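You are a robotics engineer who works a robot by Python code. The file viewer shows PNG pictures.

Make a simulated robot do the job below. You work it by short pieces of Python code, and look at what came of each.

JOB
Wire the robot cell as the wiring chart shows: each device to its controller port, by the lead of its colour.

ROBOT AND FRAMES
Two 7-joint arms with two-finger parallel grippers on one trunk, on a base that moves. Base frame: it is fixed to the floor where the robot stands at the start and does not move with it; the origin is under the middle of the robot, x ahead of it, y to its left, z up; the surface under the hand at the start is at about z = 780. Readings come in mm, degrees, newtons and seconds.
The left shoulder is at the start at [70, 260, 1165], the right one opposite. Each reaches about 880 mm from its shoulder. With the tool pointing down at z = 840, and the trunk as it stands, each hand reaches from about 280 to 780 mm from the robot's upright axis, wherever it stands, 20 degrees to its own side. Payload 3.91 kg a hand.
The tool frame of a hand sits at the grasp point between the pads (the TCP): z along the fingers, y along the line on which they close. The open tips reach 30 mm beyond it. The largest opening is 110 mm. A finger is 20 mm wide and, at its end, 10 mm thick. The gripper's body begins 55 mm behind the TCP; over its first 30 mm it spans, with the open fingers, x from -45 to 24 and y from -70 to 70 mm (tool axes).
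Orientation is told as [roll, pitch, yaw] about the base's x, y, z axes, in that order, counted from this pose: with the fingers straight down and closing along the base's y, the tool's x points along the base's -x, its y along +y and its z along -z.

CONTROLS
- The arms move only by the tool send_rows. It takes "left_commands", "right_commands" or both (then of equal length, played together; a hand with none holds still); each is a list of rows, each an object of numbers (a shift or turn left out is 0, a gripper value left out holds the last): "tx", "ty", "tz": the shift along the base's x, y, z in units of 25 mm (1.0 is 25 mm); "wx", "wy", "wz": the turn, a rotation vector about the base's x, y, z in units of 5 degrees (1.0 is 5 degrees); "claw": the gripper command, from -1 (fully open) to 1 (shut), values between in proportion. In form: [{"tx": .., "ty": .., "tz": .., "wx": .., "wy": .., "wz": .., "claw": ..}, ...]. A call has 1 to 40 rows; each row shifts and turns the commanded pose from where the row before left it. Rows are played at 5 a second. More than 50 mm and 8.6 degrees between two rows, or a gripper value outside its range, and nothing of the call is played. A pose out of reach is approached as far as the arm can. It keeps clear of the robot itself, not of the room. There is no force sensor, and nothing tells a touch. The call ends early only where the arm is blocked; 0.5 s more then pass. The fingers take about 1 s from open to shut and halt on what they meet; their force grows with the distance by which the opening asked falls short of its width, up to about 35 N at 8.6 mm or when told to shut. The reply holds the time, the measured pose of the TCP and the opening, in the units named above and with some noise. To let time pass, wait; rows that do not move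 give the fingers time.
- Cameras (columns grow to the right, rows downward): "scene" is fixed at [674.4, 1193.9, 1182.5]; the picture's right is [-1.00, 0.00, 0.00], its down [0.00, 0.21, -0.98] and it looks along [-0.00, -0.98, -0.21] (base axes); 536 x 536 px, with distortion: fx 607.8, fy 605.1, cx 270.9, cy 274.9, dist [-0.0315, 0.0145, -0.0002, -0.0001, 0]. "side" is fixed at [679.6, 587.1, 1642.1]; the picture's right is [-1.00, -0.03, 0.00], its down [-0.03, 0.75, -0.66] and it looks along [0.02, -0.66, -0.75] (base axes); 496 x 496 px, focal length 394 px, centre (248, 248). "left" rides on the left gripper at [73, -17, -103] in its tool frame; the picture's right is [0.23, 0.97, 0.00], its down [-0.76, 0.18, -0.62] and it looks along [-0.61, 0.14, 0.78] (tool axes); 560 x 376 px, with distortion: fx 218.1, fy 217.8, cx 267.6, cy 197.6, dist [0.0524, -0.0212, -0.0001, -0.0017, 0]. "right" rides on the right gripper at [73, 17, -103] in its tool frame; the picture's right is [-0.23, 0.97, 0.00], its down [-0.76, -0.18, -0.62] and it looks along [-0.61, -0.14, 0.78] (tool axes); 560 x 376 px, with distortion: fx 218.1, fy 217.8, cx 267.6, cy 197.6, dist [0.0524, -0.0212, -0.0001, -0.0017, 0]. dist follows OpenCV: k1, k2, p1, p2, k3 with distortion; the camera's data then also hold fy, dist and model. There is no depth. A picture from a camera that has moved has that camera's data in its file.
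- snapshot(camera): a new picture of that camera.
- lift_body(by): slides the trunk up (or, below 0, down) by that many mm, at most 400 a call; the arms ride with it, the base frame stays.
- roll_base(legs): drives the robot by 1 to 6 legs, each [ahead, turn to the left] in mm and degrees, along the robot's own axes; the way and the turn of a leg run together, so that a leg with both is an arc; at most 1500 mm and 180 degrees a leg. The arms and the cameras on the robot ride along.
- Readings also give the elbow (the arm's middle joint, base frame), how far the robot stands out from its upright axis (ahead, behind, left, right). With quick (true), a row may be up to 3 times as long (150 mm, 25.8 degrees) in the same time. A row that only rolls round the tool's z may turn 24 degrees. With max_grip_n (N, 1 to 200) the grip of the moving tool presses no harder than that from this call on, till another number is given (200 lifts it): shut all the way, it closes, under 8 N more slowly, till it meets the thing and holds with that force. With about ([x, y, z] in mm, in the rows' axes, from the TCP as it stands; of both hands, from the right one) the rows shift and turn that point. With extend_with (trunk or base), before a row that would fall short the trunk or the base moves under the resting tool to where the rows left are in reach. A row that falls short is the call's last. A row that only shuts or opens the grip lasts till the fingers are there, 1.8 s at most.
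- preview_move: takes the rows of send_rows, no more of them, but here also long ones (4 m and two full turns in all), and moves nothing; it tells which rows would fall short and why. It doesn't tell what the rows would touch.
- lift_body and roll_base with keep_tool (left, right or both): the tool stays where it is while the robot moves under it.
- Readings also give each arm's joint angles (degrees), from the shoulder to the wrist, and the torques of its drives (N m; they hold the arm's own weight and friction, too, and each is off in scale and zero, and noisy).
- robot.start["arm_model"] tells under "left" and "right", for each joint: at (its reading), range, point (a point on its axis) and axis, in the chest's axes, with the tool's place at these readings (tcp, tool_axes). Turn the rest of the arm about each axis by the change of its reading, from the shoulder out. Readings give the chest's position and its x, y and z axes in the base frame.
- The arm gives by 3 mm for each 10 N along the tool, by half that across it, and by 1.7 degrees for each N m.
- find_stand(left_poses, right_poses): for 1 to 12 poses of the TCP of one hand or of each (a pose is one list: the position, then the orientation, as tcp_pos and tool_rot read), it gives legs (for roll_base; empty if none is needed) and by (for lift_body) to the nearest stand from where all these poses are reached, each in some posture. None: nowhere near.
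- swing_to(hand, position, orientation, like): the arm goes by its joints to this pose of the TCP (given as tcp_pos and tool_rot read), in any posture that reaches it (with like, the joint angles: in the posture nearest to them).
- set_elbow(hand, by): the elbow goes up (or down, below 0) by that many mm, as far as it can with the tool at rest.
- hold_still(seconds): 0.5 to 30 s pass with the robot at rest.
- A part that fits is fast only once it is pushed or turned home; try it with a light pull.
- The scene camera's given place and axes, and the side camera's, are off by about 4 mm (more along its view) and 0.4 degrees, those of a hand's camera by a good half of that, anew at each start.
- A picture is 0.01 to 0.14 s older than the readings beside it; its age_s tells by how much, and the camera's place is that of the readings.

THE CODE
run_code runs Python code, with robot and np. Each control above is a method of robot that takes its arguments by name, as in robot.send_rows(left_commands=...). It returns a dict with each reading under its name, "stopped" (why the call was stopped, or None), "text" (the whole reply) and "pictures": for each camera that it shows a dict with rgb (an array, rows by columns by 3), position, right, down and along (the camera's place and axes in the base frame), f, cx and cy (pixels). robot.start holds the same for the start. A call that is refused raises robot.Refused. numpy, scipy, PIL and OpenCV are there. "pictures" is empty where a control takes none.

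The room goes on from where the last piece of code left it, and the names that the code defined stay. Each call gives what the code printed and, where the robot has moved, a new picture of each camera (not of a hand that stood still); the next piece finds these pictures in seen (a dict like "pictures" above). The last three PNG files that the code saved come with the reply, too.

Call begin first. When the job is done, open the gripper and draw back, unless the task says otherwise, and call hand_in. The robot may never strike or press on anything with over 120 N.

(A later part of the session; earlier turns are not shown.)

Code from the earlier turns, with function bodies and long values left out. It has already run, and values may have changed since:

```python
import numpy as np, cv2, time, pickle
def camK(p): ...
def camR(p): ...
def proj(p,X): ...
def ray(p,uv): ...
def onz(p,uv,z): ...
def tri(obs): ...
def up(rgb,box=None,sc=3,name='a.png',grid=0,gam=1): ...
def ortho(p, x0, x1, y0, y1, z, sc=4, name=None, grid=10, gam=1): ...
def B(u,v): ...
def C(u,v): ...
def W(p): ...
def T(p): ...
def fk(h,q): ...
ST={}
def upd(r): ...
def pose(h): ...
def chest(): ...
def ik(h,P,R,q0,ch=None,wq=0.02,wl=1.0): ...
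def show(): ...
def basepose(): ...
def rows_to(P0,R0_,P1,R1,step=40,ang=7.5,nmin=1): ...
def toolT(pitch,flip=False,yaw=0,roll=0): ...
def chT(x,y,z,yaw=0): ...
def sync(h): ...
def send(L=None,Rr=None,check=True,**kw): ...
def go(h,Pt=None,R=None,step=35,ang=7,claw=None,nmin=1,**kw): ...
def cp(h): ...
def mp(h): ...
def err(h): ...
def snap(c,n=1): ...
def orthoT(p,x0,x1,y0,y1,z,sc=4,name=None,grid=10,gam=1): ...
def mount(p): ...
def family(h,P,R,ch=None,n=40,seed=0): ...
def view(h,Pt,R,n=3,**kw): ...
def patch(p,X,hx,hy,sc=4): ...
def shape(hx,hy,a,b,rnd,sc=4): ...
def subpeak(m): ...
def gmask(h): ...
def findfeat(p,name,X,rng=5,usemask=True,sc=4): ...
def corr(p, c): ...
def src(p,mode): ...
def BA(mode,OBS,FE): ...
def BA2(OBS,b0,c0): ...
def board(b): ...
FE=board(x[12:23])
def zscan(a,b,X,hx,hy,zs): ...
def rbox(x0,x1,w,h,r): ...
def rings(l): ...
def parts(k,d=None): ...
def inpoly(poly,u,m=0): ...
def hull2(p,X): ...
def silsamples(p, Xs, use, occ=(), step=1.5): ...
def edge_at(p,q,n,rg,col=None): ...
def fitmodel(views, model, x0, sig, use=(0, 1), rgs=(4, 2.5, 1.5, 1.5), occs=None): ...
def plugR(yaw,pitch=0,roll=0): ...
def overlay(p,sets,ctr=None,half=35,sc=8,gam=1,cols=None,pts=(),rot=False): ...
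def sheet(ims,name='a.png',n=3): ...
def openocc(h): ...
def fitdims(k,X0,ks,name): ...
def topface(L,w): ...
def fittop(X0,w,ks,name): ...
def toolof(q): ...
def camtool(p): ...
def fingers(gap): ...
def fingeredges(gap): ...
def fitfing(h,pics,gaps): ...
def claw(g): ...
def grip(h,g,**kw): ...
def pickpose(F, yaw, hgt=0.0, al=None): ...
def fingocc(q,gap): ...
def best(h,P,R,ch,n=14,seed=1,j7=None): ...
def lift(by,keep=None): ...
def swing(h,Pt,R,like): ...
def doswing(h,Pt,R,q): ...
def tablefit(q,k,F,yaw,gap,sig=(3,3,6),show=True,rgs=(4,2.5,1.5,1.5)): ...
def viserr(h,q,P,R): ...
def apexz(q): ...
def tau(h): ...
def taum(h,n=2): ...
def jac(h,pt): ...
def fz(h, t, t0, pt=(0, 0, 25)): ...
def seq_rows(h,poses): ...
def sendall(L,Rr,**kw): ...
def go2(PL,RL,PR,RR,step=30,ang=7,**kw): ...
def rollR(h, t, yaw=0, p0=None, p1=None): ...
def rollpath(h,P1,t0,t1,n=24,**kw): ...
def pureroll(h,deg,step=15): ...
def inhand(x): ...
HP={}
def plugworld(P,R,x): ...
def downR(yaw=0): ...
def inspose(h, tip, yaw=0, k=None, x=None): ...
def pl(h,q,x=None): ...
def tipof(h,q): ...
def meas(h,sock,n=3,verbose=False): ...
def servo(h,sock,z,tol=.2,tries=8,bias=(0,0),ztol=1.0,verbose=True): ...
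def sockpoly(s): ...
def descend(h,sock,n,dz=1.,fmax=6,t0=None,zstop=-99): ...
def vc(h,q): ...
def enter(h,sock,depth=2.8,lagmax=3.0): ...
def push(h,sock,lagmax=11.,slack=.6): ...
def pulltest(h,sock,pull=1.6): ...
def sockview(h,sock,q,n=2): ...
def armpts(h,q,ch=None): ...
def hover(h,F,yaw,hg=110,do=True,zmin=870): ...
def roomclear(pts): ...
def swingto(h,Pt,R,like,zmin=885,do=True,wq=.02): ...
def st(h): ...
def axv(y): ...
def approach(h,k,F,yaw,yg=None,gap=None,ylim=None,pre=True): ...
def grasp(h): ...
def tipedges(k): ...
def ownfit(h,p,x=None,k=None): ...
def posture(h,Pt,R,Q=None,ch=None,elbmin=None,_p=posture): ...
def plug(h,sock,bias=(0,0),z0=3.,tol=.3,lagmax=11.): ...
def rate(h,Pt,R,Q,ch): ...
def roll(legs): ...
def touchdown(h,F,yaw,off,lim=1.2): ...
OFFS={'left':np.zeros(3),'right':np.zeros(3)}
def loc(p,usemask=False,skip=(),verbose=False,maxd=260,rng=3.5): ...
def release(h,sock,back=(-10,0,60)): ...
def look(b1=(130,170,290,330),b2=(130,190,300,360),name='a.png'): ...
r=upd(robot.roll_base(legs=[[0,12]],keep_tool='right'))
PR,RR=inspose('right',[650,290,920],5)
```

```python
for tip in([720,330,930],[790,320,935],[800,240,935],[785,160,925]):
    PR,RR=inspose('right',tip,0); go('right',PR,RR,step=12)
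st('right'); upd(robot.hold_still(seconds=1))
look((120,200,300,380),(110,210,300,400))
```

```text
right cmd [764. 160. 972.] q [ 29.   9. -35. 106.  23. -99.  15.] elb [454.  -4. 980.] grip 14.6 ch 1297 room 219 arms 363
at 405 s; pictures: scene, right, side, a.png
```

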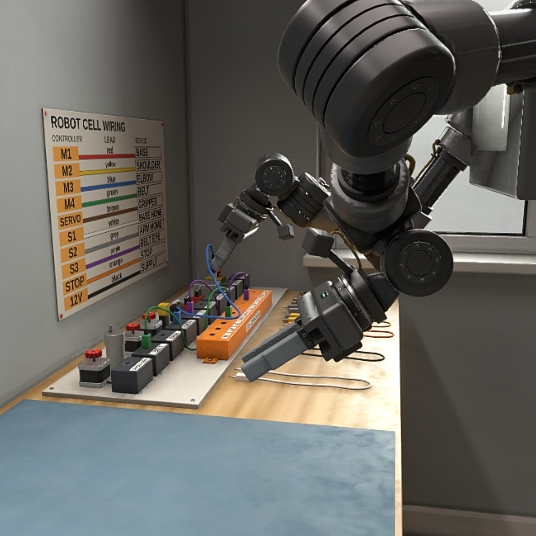

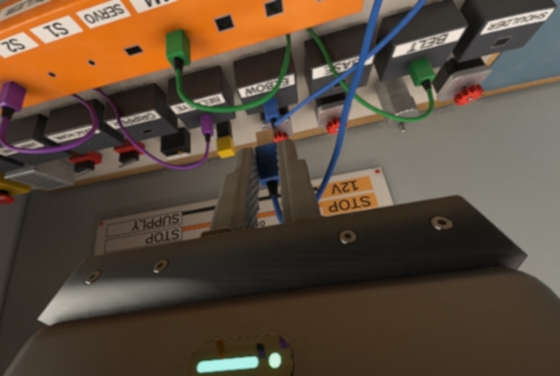

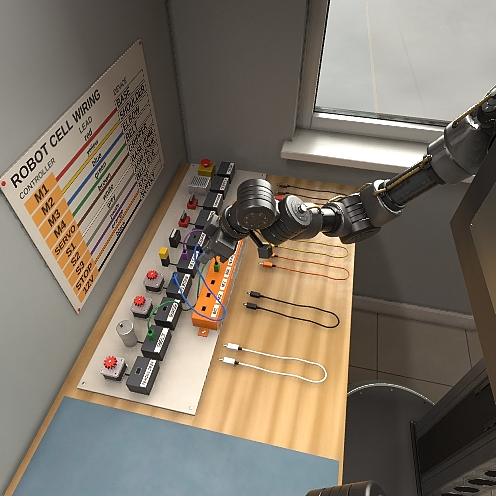

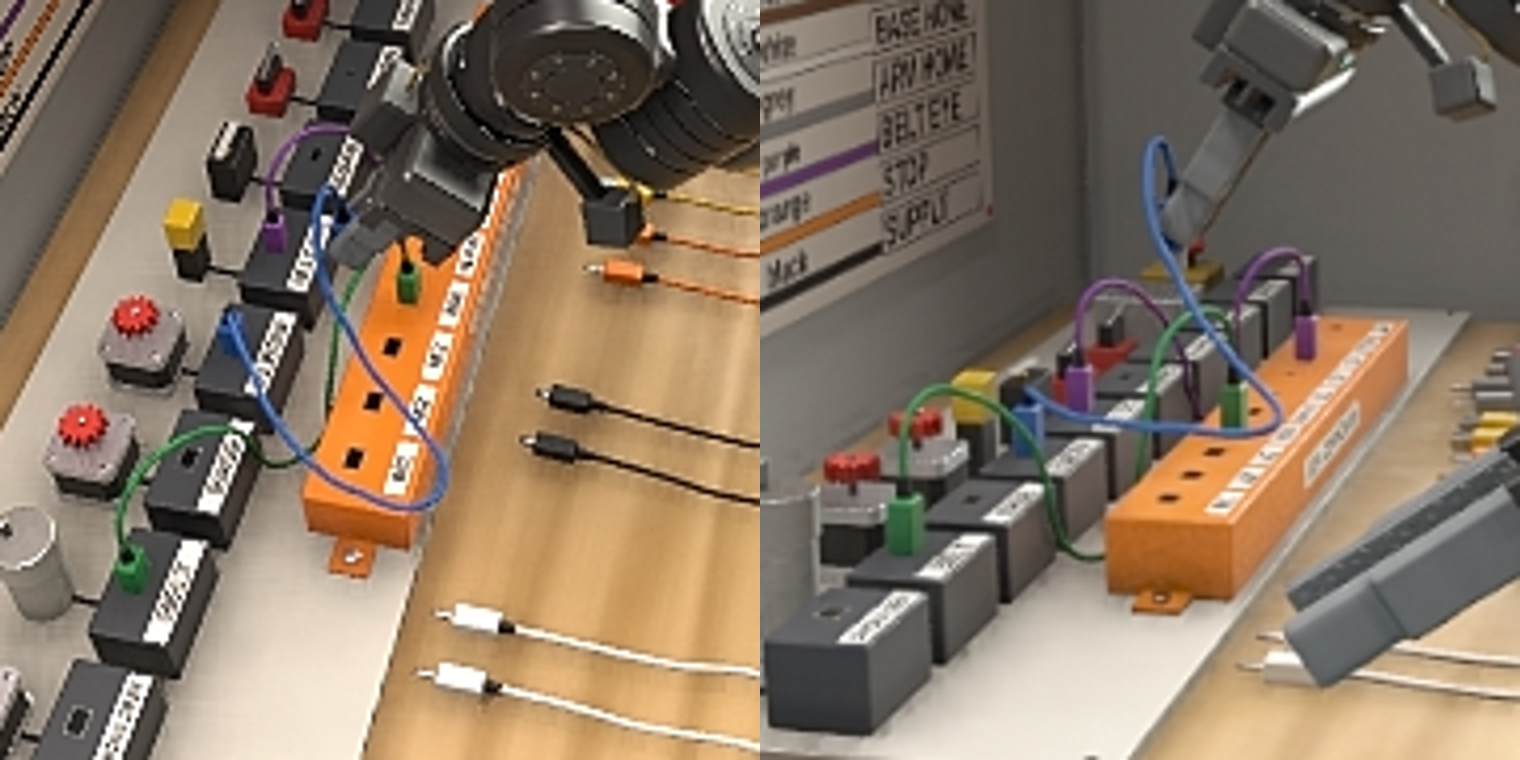

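```python
PR,RR=inspose('right',FE['M3']+[0,0,75]); go('right',PR,RR,step=12)
PR,RR=inspose('right',FE['M3']+[0,0,25]); go('right',PR,RR,step=10); st('right')
for i in range(2): d,rot,q=meas('right','M3')
print(d,q['feat'],OFFS)
x,r,im=ownfit('right',q); print(x,r,HP['right']['x']); sheet([im])
```

```text
right cmd [748. 144. 901.] q [ 20.   9. -32. 103.  23. -88.  13.] elb [403. -10. 952.] grip 14.6 ch 1297 room 235 arms 367
[-3.56 -0.18 25.55] [('M1', 0.76), ('L_M1', 0.03), ('M2', 0.05), ('L_M2', 0.14), ('L_M3', 0.25), ('L_M4', 0.09), ('SERVO', 0.04), ('L_SERVO', 0.06), ('S1', 0.08), ('L_S1', 0.08), ('S2', 0.11), ('L_S2', 0.14)] {'left': array([-0.59, -1.51, -0.2 ]), 'right': array([ 0.26,  0.27, -0.2 ])}
[15.55  3.35  0.01  0.    0.    0.  ] [-0.85  0.83  0.54 -0.44] [15.6   3.35  0.35  0.    0.    0.  ]
at 407 s; pictures: scene, right, side, a.png
```

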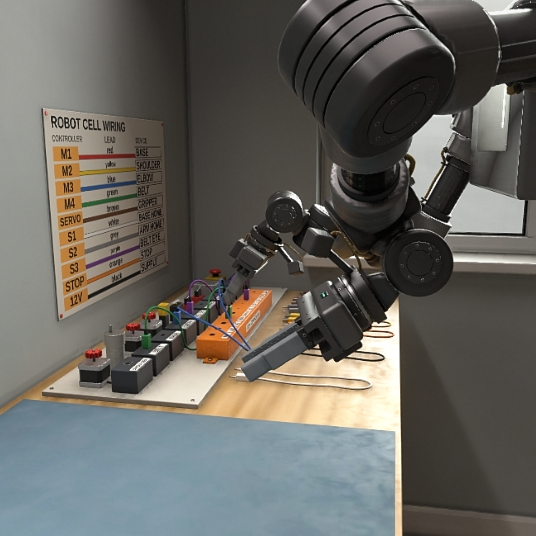

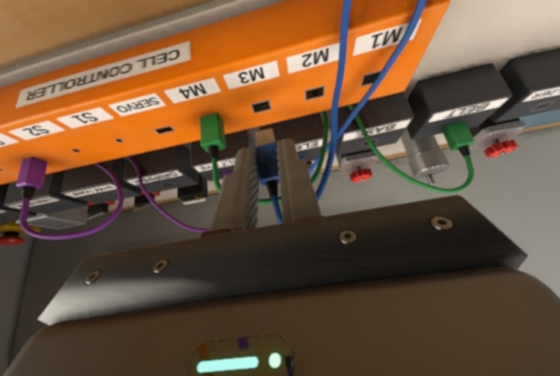

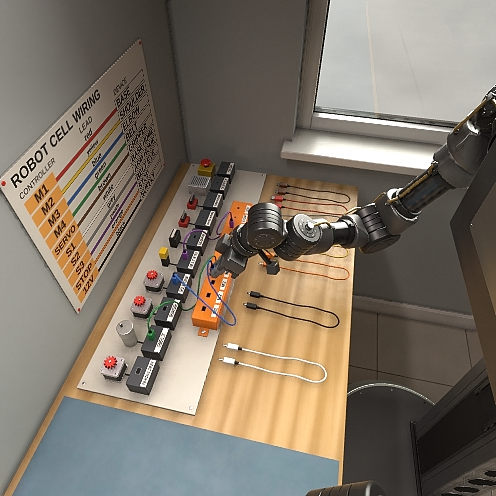

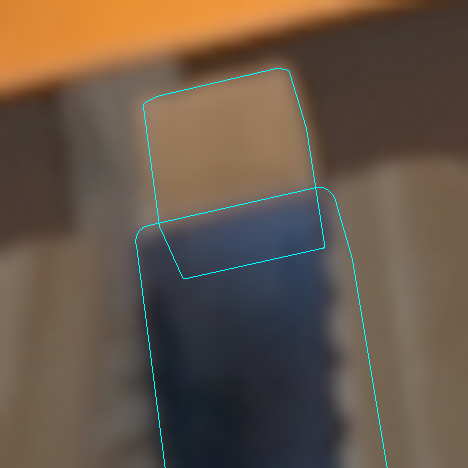

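```python
HP['right']['x'][2]=0.15
ok=plug('right','M3')
```

```text
servo [ 0.23  0.04 10.53] [0.02 0.27 0.07] 9
 servo [0.56 0.91 2.66] [-0.04  0.25  0.05] 10
 servo [-0.16 -0.73  2.62] [-0.05  0.2   0.02] 10
 servo [-0.28  0.46  3.32] [-0.08  0.24  0.04] 10
 servo [ 0.14 -0.75  3.28] [-0.05  0.28  0.02] 10
 servo [0.12 0.4  3.  ] [-0.07  0.2   0.03] 10
 servo [ 0.52 -0.35  3.64] [-0.05  0.24  0.02] 10
 enter (-0.3 -0.3 2.3|0.9) (-0.2 0.3 0.3|-0.0) (-0.2 0.4 0.3|0.9) (0.1 0.5 -1.0|0.6) (0.0 0.4 -1.5|1.1) (0.0 0.4 -1.7|1.9) (0.2 0.1 -3.2|1.3)
 push (0.1 0.2 -3.7|2.3) (-0.2 0.3 -5.4|2.1) (-0.3 0.3 -6.3|2.7) (-0.2 0.3 -6.3|4.2) (-0.2 0.4 -7.1|4.8) (-0.2 0.4 -7.6|5.8) (0.0 0.0 -10.9|4.1) (0.0 0.0 -12.2|4.2) (0.1 0.1 -12.3|5.6) (0.1 0.1 -12.3|7.1)
 pull: depth 12.31 12.32 12.32  force -2.7 [ -0.01   0.06 -12.32]
M3 seated 14.6
at 421 s; pictures: scene, right, side, a.png
```

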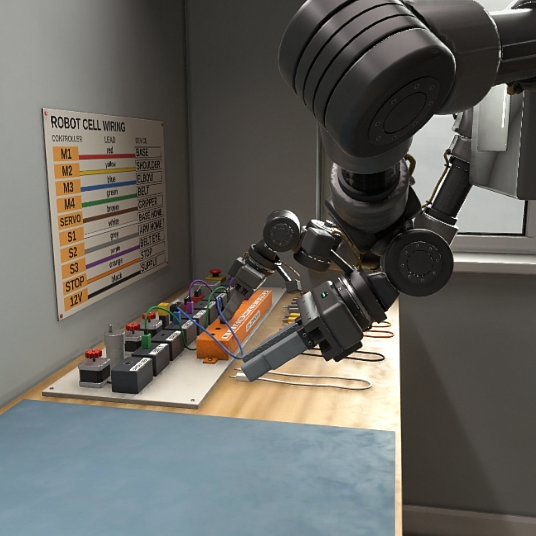

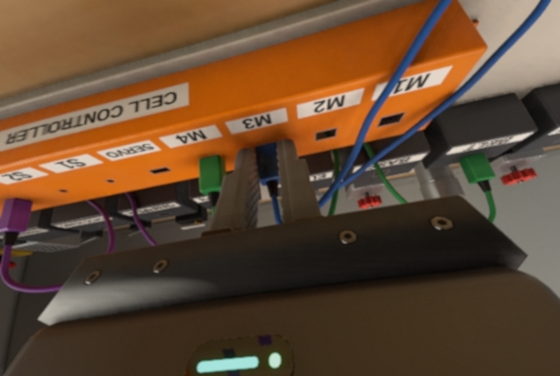

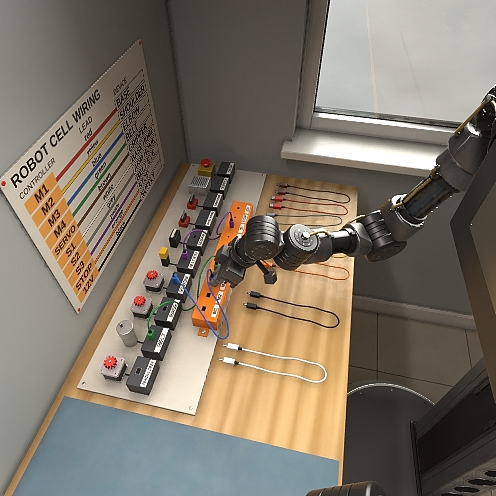

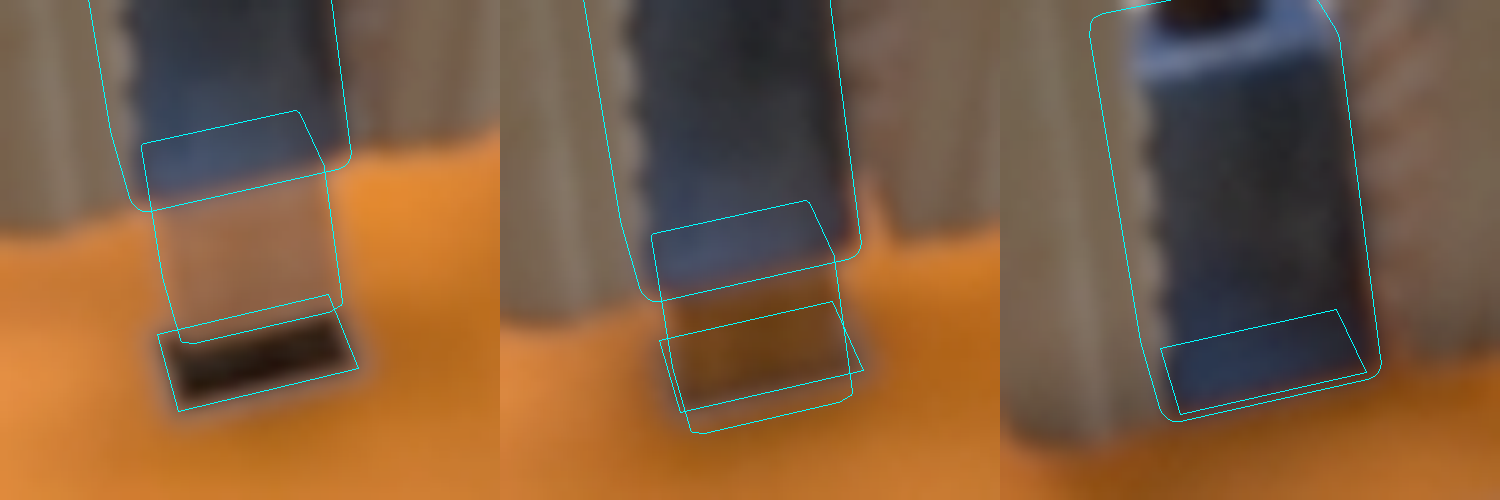

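```python
release('right','M3',back=(-25,-5,60)); go('right',[720,130,1000],step=25); st('right')
look((120,220,300,400),(110,230,300,420))
```

```text
right cmd [ 720.  130. 1000.] q [  27.   15.  -36.  118.   26. -107.   16.] elb [442. -46. 980.] grip 22.8 ch 1297 room 264 arms 375
at 426 s; pictures: scene, right, side, a.png
```

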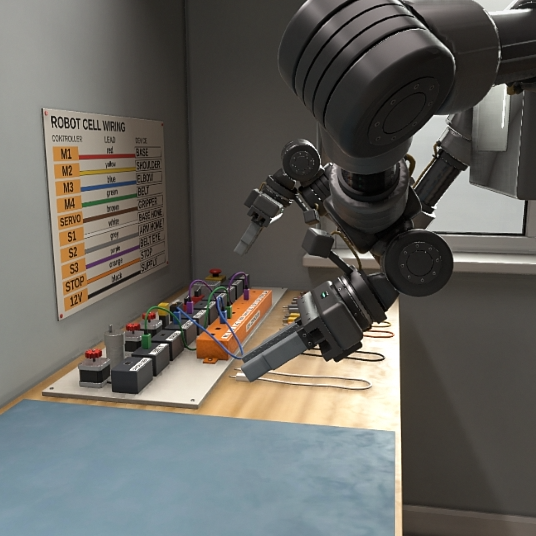

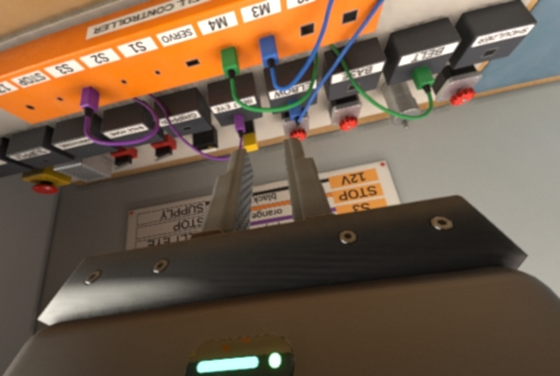

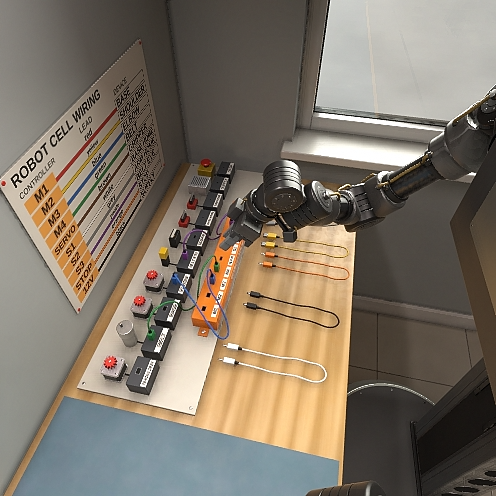

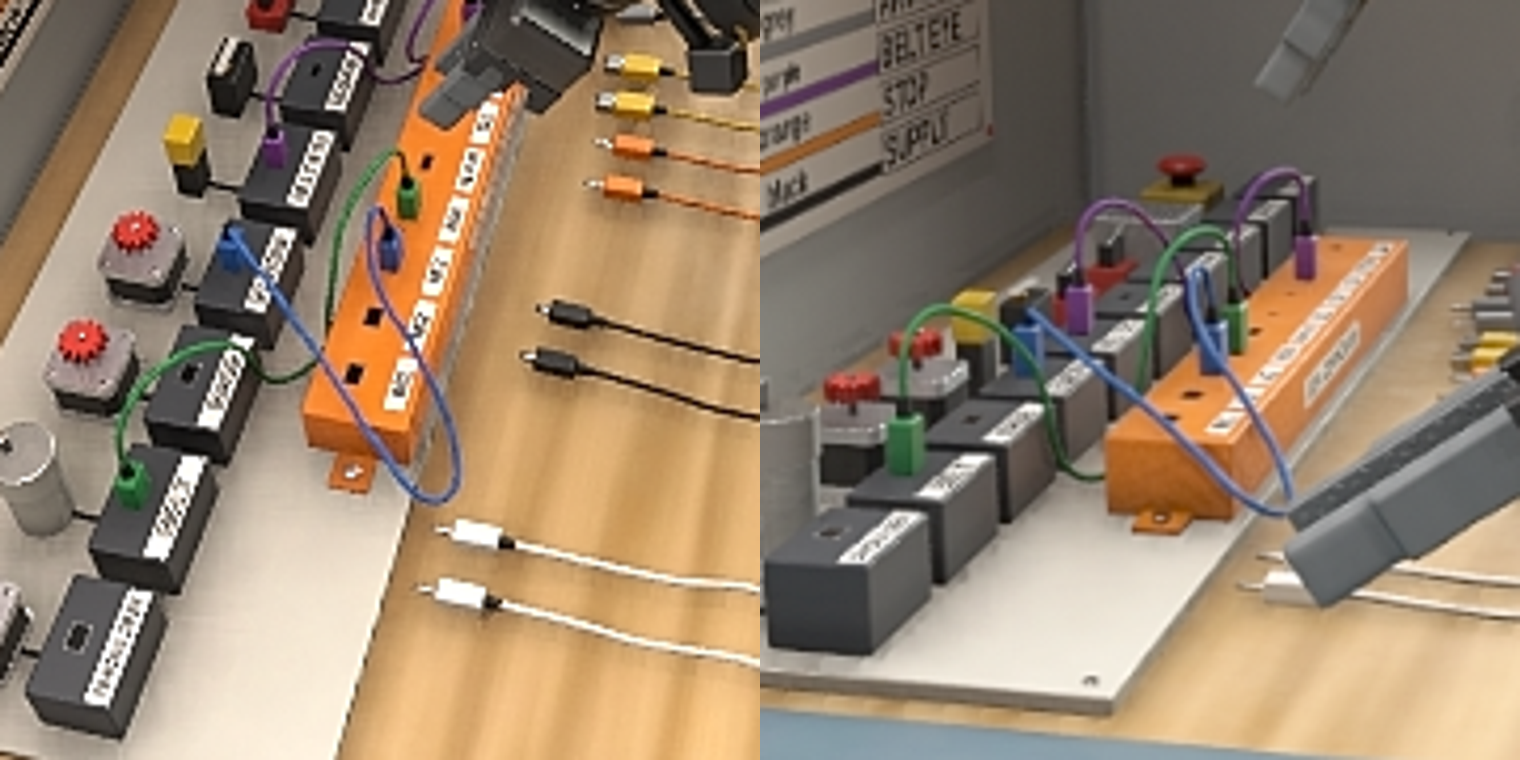

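```python
go('right',[700,60,1000],step=25); lift(50); st('left')
hover('left',[690,420],0,120,zmin=850)
go('left',[690,370,890],toolT(35,True),claw=claw(50)); st('left'); qa=loc(snap('left',3),verbose=True)
go('left',[690,290,890],toolT(25,True)); st('left'); qb=loc(snap('left',3),verbose=True)
sheet([np.array(up(v['rgb'],(200,60,420,250),3.5,None,grid=20)) for v in(qa,qb)])
```

```text
Traceback (most recent call last):
  File "code91", line 2, in <module>
    go('right',[700,60,1000],step=25); lift(50); st('left')
    ~~^^^^^^^^^^^^^^^^^^^^^^^^^^^^^^^
RuntimeError: PREVIEW: right hand would fall short: row 2, 3 (row 2: the arm would meet the robot's body; short by 6.0 mm and 0.0 degrees; the last pose is in reach with the trunk moved by 50.0 mm; with extend_with the robot looks for a place from which the rows are in reach)
at 426 s; pictures: scene, side
```

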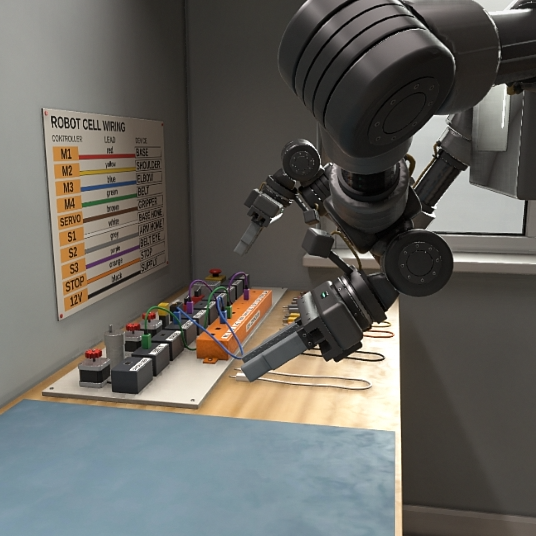

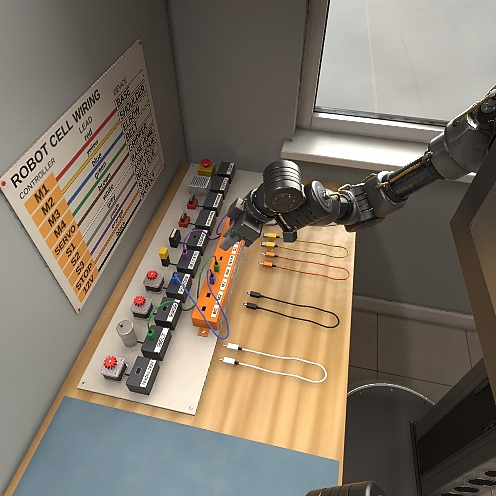

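```python
lift(50); hover('right',[680,50],0,130,zmin=850)
hover('left',[690,420],0,120,zmin=850)
go('left',[690,370,900],toolT(35,True),claw=claw(50)); st('left'); qa=loc(snap('left',3),verbose=True)
go('left',[690,300,900],toolT(25,True)); st('left'); qb=loc(snap('left',3),verbose=True)
sheet([np.array(up(v['rgb'],(200,60,420,250),3.5,None,grid=20)) for v in(qa,qb)])
```

```text
swing right [  77.   26. -135.  121.  -64.  -91.   16.] ikerr 0.0 low 902 overboard 1009 gap 252 room 264
right cmd [645.  50. 934.] q [  76.   27. -134.  121.  -65.  -91.   15.] elb [ 586. -106. 1240.] grip 22.8 ch 1344 room 271 arms 421
swing left [  75.   16. -134.  111.   -7.  -85.  -43.] ikerr 0.0 low 892 overboard 999 gap 180 room 320
left cmd [655. 420. 924.] q [  75.   16. -133.  111.  -11.  -85.  -40.] elb [ 557.  648. 1229.] grip 22.9 ch 1344 room 321 arms 181
left cmd [690. 370. 900.] q [ 39.  14. -60.  94. -56. -76. -67.] elb [ 454.  624. 1063.] grip 49.9 ch 1344 room 292 arms 139
loc [-0.96  0.29 -0.66  0.   -0.02  0.  ] [('L_M1', 0.05), ('L_BELT', 0.05)]
loc [-0.96  0.31 -0.52  0.03 -0.03  0.03] [('M1', 0.11), ('L_M1', 0.13), ('L_M2', 0.04), ('L_BELT', 0.06), ('L_BASE', 0.17)]
left cmd [690. 300. 900.] q [ 36.  -3. -44.  79. -72. -83. -67.] elb [ 454.  516. 1053.] grip 49.9 ch 1344 room 277 arms 79
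loc [-0.01 -0.61 -0.01  0.02 -0.02  0.02] [('M1', 0.11), ('L_M1', 0.17), ('M2', 0.14), ('L_M2', 0.12)]
at 435 s; pictures: scene, right, left, side, a.png
```

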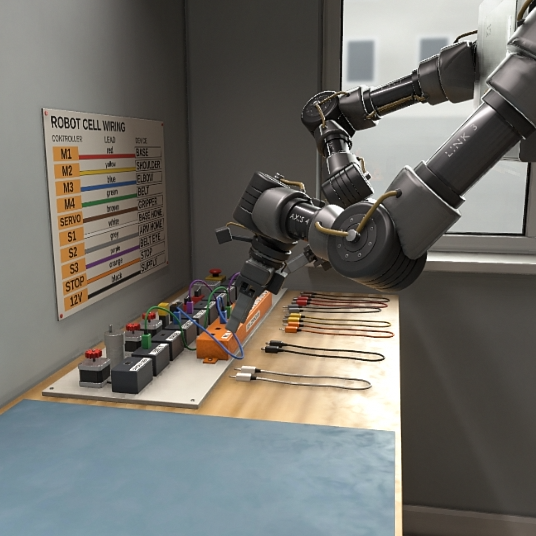

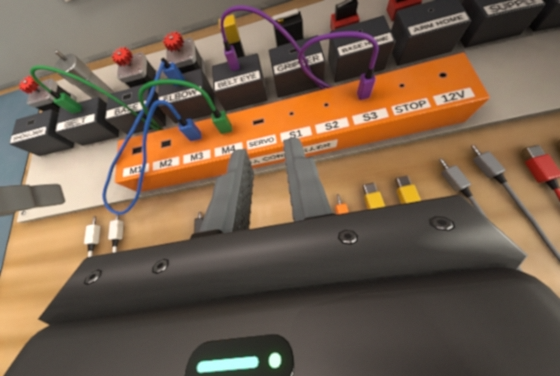

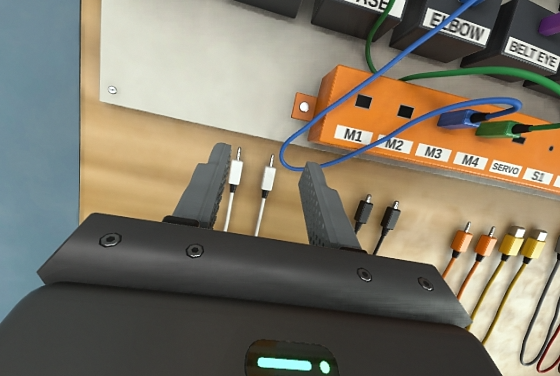

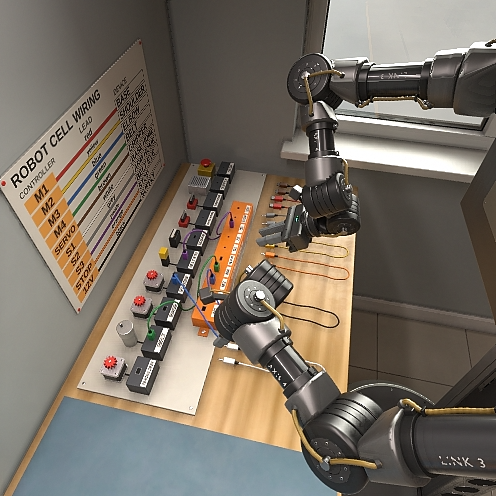

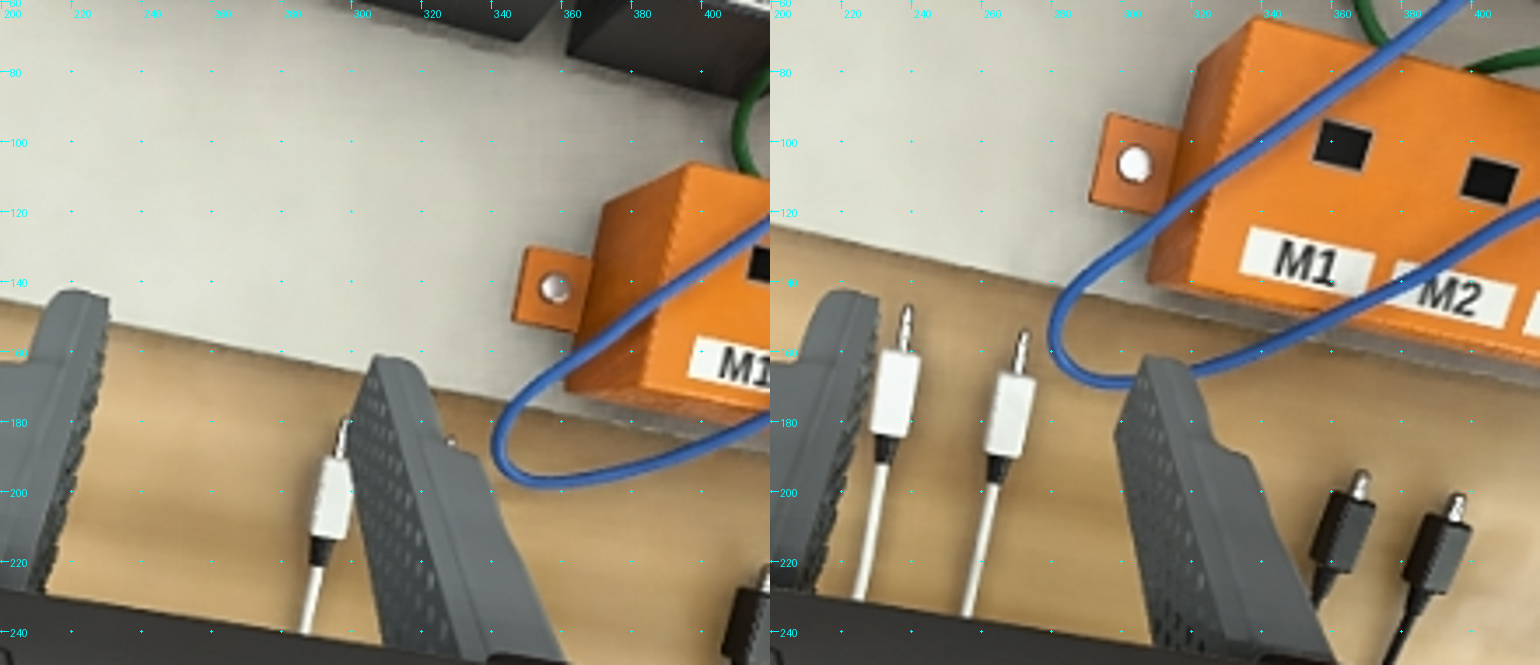

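```python
qr=loc(snap('right',3))
def cmask(p,hue,tol=12,smin=70,vmin=25):
    hsv=cv2.cvtColor(p['rgb'],cv2.COLOR_RGB2HSV).astype(int); dh=np.abs((hsv[...,0]-hue+90)%180-90)
    return (dh<tol)&(hsv[...,1]>smin)&(hsv[...,2]>vmin)
def carve(views,hue,box,step=1.5,**kw):
    G=np.stack(np.meshgrid(*[np.arange(a,b,step) for a,b in box],indexing='ij'),-1).reshape(-1,3)
    for v in views:
        m=cmask(v,hue,**kw); u=proj(v,W(G)).round().astype(int)
        ok=(u[:,0]>=0)&(u[:,0]<m.shape[1])&(u[:,1]>=0)&(u[:,1]<m.shape[0]); G=G[ok]; u=u[ok]; G=G[m[u[:,1],u[:,0]]]
    return G
G=carve([qa,qb,qr],108,[(670,800),(170,320),(780,880)])
for x0 in range(680,800,8):
    g=G[(G[:,0]>=x0)&(G[:,0]<x0+8)]
    if len(g):
        from scipy.cluster.hierarchy import fclusterdata
        l=fclusterdata(g,4,'distance') if len(g)>1 else np.array([1])
        print(x0,[(g[l==i].mean(0).round().tolist(),int((l==i).sum())) for i in set(l)])
```

```text
696 [([701.0, 266.0, 807.0], 173)]
704 [([707.0, 278.0, 805.0], 31), ([704.0, 272.0, 792.0], 1), ([709.0, 236.0, 812.0], 25), ([710.0, 250.0, 842.0], 2)]
712 [([716.0, 280.0, 811.0], 26), ([715.0, 228.0, 817.0], 48), ([716.0, 242.0, 848.0], 9)]
720 [([724.0, 278.0, 816.0], 22), ([724.0, 218.0, 826.0], 18), ([722.0, 235.0, 851.0], 2), ([726.0, 232.0, 854.0], 1)]
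728 [([732.0, 272.0, 820.0], 28), ([733.0, 210.0, 834.0], 15), ([733.0, 223.0, 860.0], 3)]
736 [([740.0, 265.0, 824.0], 27), ([737.0, 205.0, 837.0], 11), ([736.0, 220.0, 862.0], 1)]
744 [([748.0, 260.0, 827.0], 17)]
752 [([755.0, 254.0, 830.0], 18), ([758.0, 176.0, 872.0], 53), ([756.0, 186.0, 877.0], 60), ([757.0, 196.0, 871.0], 24), ([758.0, 188.0, 860.0], 1), ([752.0, 196.0, 850.0], 1)]
760 [([762.0, 247.0, 833.0], 11), ([763.0, 182.0, 871.0], 301)]
768 [([770.0, 174.0, 873.0], 73)]
776 [([782.0, 228.0, 839.0], 6)]
784 [([788.0, 222.0, 840.0], 66), ([791.0, 216.0, 826.0], 4)]
792 [([797.0, 212.0, 830.0], 37), ([796.0, 216.0, 842.0], 73)]
at 435 s; pictures: none, as the robot has not moved
```

```python
def tipto(h,X,R,depth=24,**kw): return go(h,np.array(X,float)-T(R@[0,0,depth]),R,**kw)
R=toolT(25,True,-18)
tipto('left',[720,279,850],R,claw=claw(16),step=15); st('left')
tipto('left',[720,279,812],R,step=8)
q=loc(snap('left',3)); print(viserr('left',q,cp('left'),R))
up(q['rgb'],(200,80,360,230),5,'a.png')
```

```text
left cmd [710. 282. 872.] q [ 44.   2. -61.  73. -57. -61. -84.] elb [ 488.  545. 1084.] grip 15.5 ch 1344 room 258 arms 82
(array([-0.88,  0.11, -2.67]), array([-0.27, -0.22, -0.09]))
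at 437 s; pictures: scene, left, side, a.png
```

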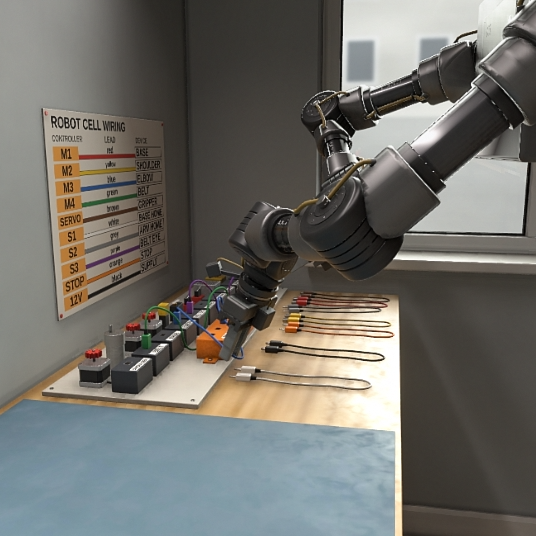

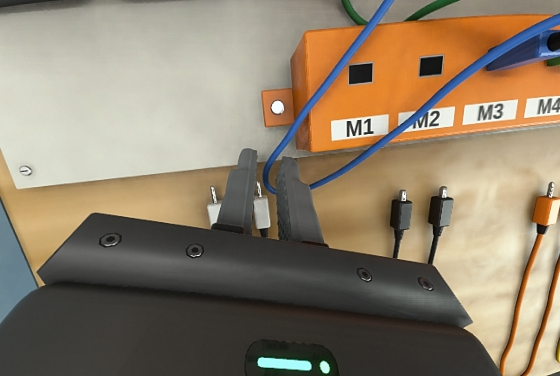

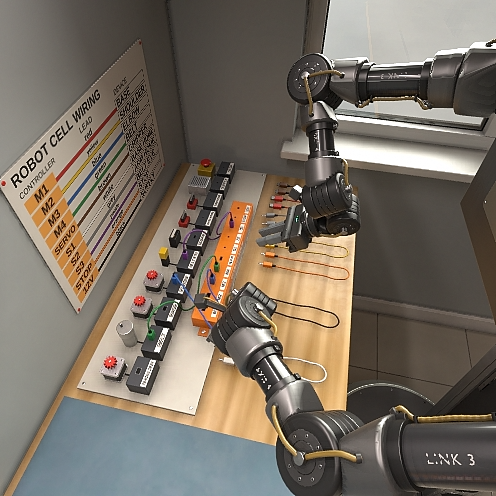

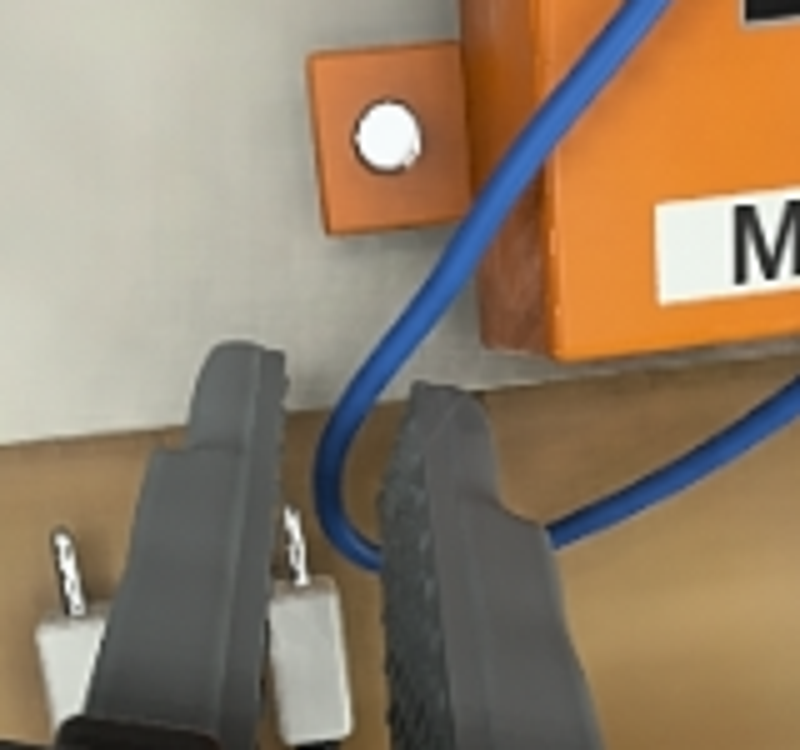

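```python
tipto('left',[720,279,808],R,step=4); grip('left',2.2); print(ST['left_finger_gap'])
t0=taum('left',2)
for X,yw in(([722,285,835],-22),([745,305,850],-32),([780,322,850],-45),([805,328,835],-55)):
    tipto('left',X,toolT(25,True,yw),step=8); print(X,(tau('left')-t0)[4:],ST['left_finger_gap'])
st('left')
look((120,220,300,400),(110,230,300,420))
```

```text
3.8
[722, 285, 835] [ 0.08 -0.17  0.02] 3.8
[745, 305, 850] [ 0.07  0.06 -0.02] 3.8
[780, 322, 850] [0.23 0.07 0.06] 3.8
[805, 328, 835] [ 0.09 -0.11  0.04] 3.8
left cmd [799. 336. 857.] q [  58.    2.  -70.   41.  -52.  -18. -131.] elb [ 542.  549. 1156.] grip 3.8 ch 1346 room 155 arms 204
at 444 s; pictures: scene, left, side, a.png
```

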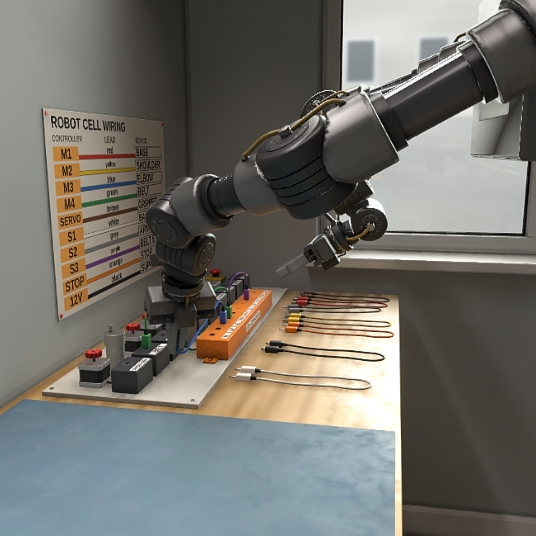

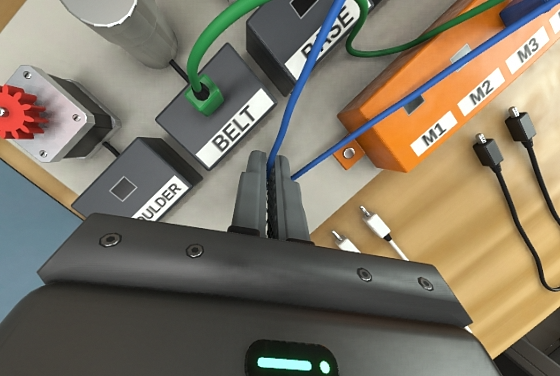

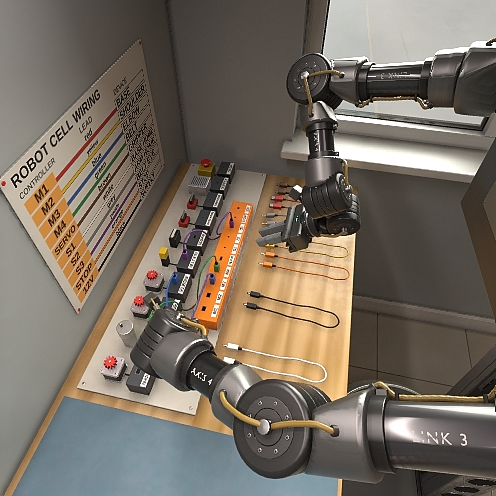

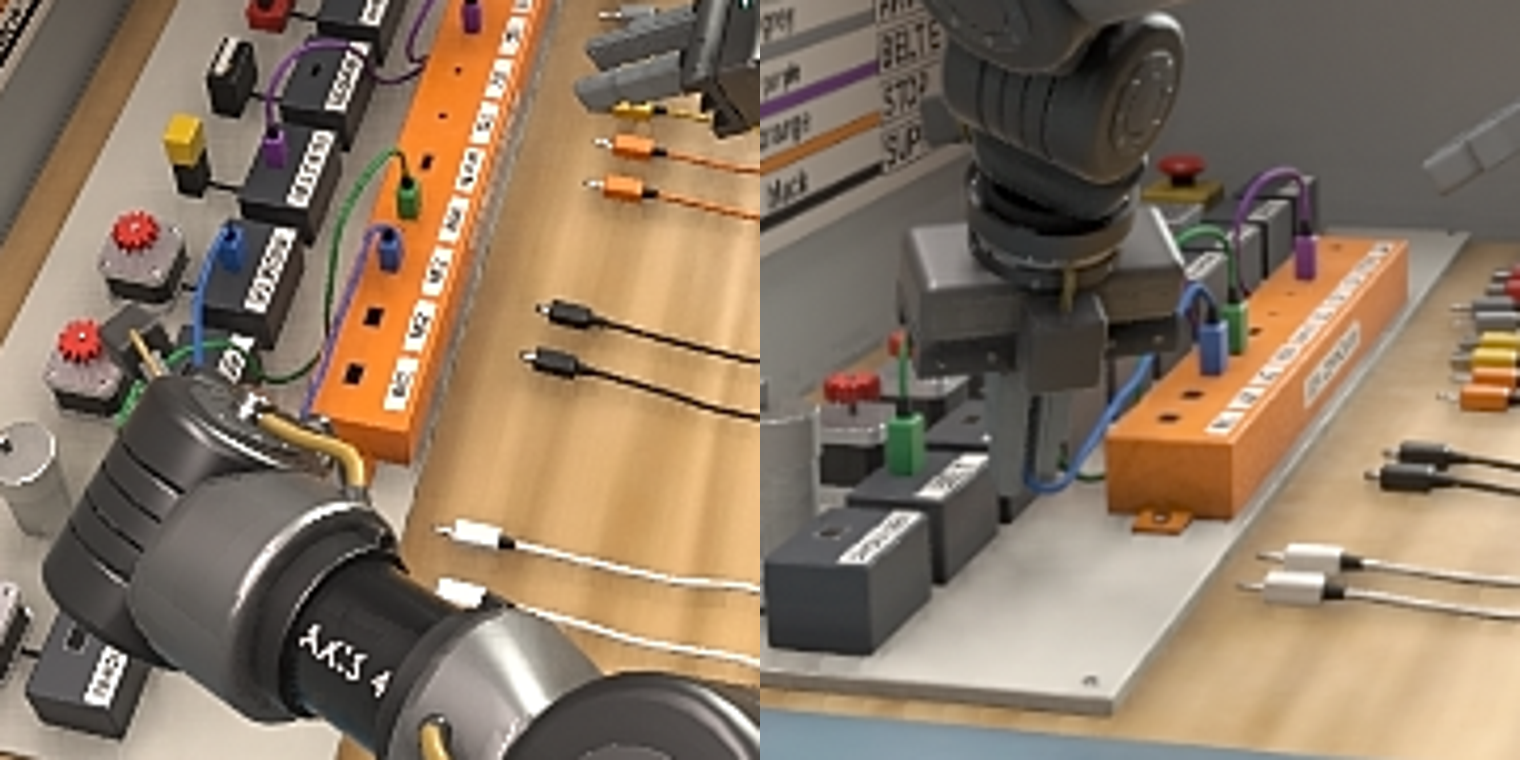

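```python
R=toolT(25,True,-55)
tipto('left',[805,318,808],R,step=6); upd(robot.hold_still(seconds=1)); grip('left',16)
tipto('left',[800,325,880],R,step=12); tipto('left',[730,400,920],toolT(30,True,-25),step=20); st('left')
qa=loc(snap('left',3),verbose=True)
look((120,220,300,400),(110,230,300,420))
```

```text
Traceback (most recent call last):
  File "code96", line 4, in <module>
    tipto('left',[800,325,880],R,step=12); tipto('left',[730,400,920],toolT(30,True,-25),step=20); st('left')
                                           ~~~~~^^^^^^^^^^^^^^^^^^^^^^^^^^^^^^^^^^^^^^^^^^^^^^^^^
  File "code94", line 2, in tipto
    def tipto(h,X,R,depth=24,**kw): return go(h,np.array(X,float)-T(R@[0,0,depth]),R,**kw)
                                           ~~^^^^^^^^^^^^^^^^^^^^^^^^^^^^^^^^^^^^^^^^^^^^^
RuntimeError: STOPPED: time: 451.4
left_tcp_pos: [792.7, 213.6, 934.7]
left_tool_rot: [3.4, 32.6, 143.2]
left_finger_gap: 23.1
left_joint angles: [48.1, 17.9, -58.9, 88.7, -59.5, -47.7, -87.6]
left_joint torques: [18.13, 13.81, 5.42, 2.5, -4.5, -3.24, -0.04]
left_elbow: [603.2, 546.3, 1112.9]
right_tcp_pos: [645.1, -77.2, 931.8]
right_tool_rot: [-0.2, 56.5, 168.9]
right_finger_gap: 22.8
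right_joint angles: [76.9, 25.9, -135.3, 120.4, -64.9, -91.0, 16.5]
right_joint torques: [19.51, 0.75, 4.47, 1.68, -0.35, -0.78, -0.11]
right_elbow: [559.8, -210.9, 1246.9]
left joints allow a turn about the tool's z of: [130.0, -190.0]
trunk travel left (down, up): [-856.0, 84.0]
robot x, y, heading: [208.5, 247.6, -7.4]
stands out: [618.0, 284.0, 425.0, 489.0]
chest position: [211.1, 237.7, 1346.0]
chest axes: [[0.9917, -0.1282, -0.0034], [0.1282, 0.9917, 0.0048], [0.0027, -0.0051, 1.0]]
stopped in row 6 (left hand): the arm was blocked; the commanded pose is now the measured one
at 451 s; pictures: scene, right, left, side
```

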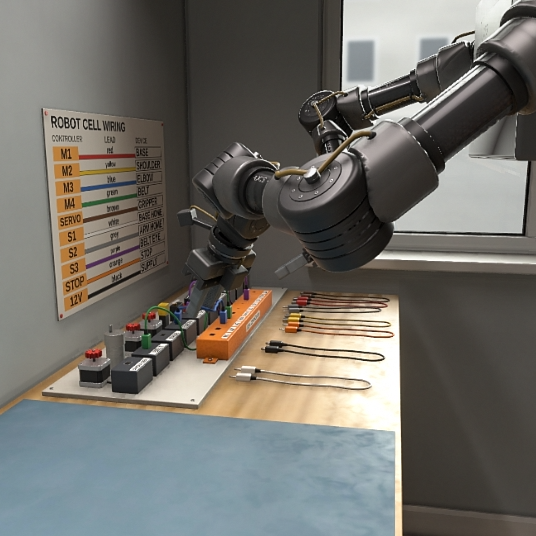

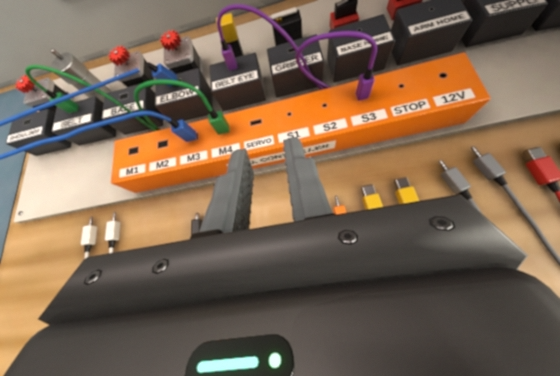

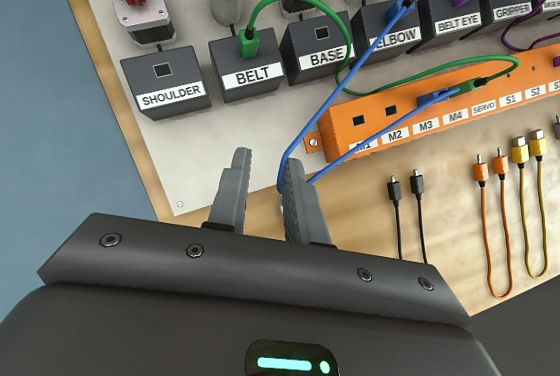

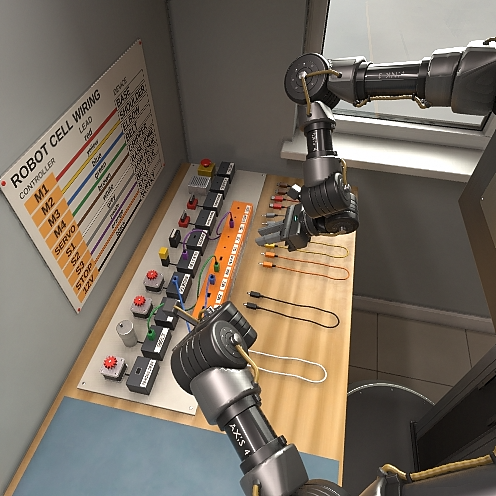

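```python
print(cp('left'))
go('left',cp('left')+[12,-32,-12],step=10,check=False); st('left'); print(tau('left'))
upd(robot.hold_still(seconds=1))
q=snap('left',3); up(q['rgb'],(200,0,520,260),4,'b.png')
look((120,220,300,400),(110,230,300,420))
```

```text
[738.63 358.35 934.7 ]
left cmd [751. 326. 923.] q [ 49.  14. -61.  83. -57. -48. -90.] elb [ 502.  624. 1113.] grip 20.8 ch 1346 room 236 arms 158
[20.62 -1.54  6.08  7.72  1.01 -0.12  0.01]
at 454 s; pictures: scene, right, left, side, b.png, a.png
```

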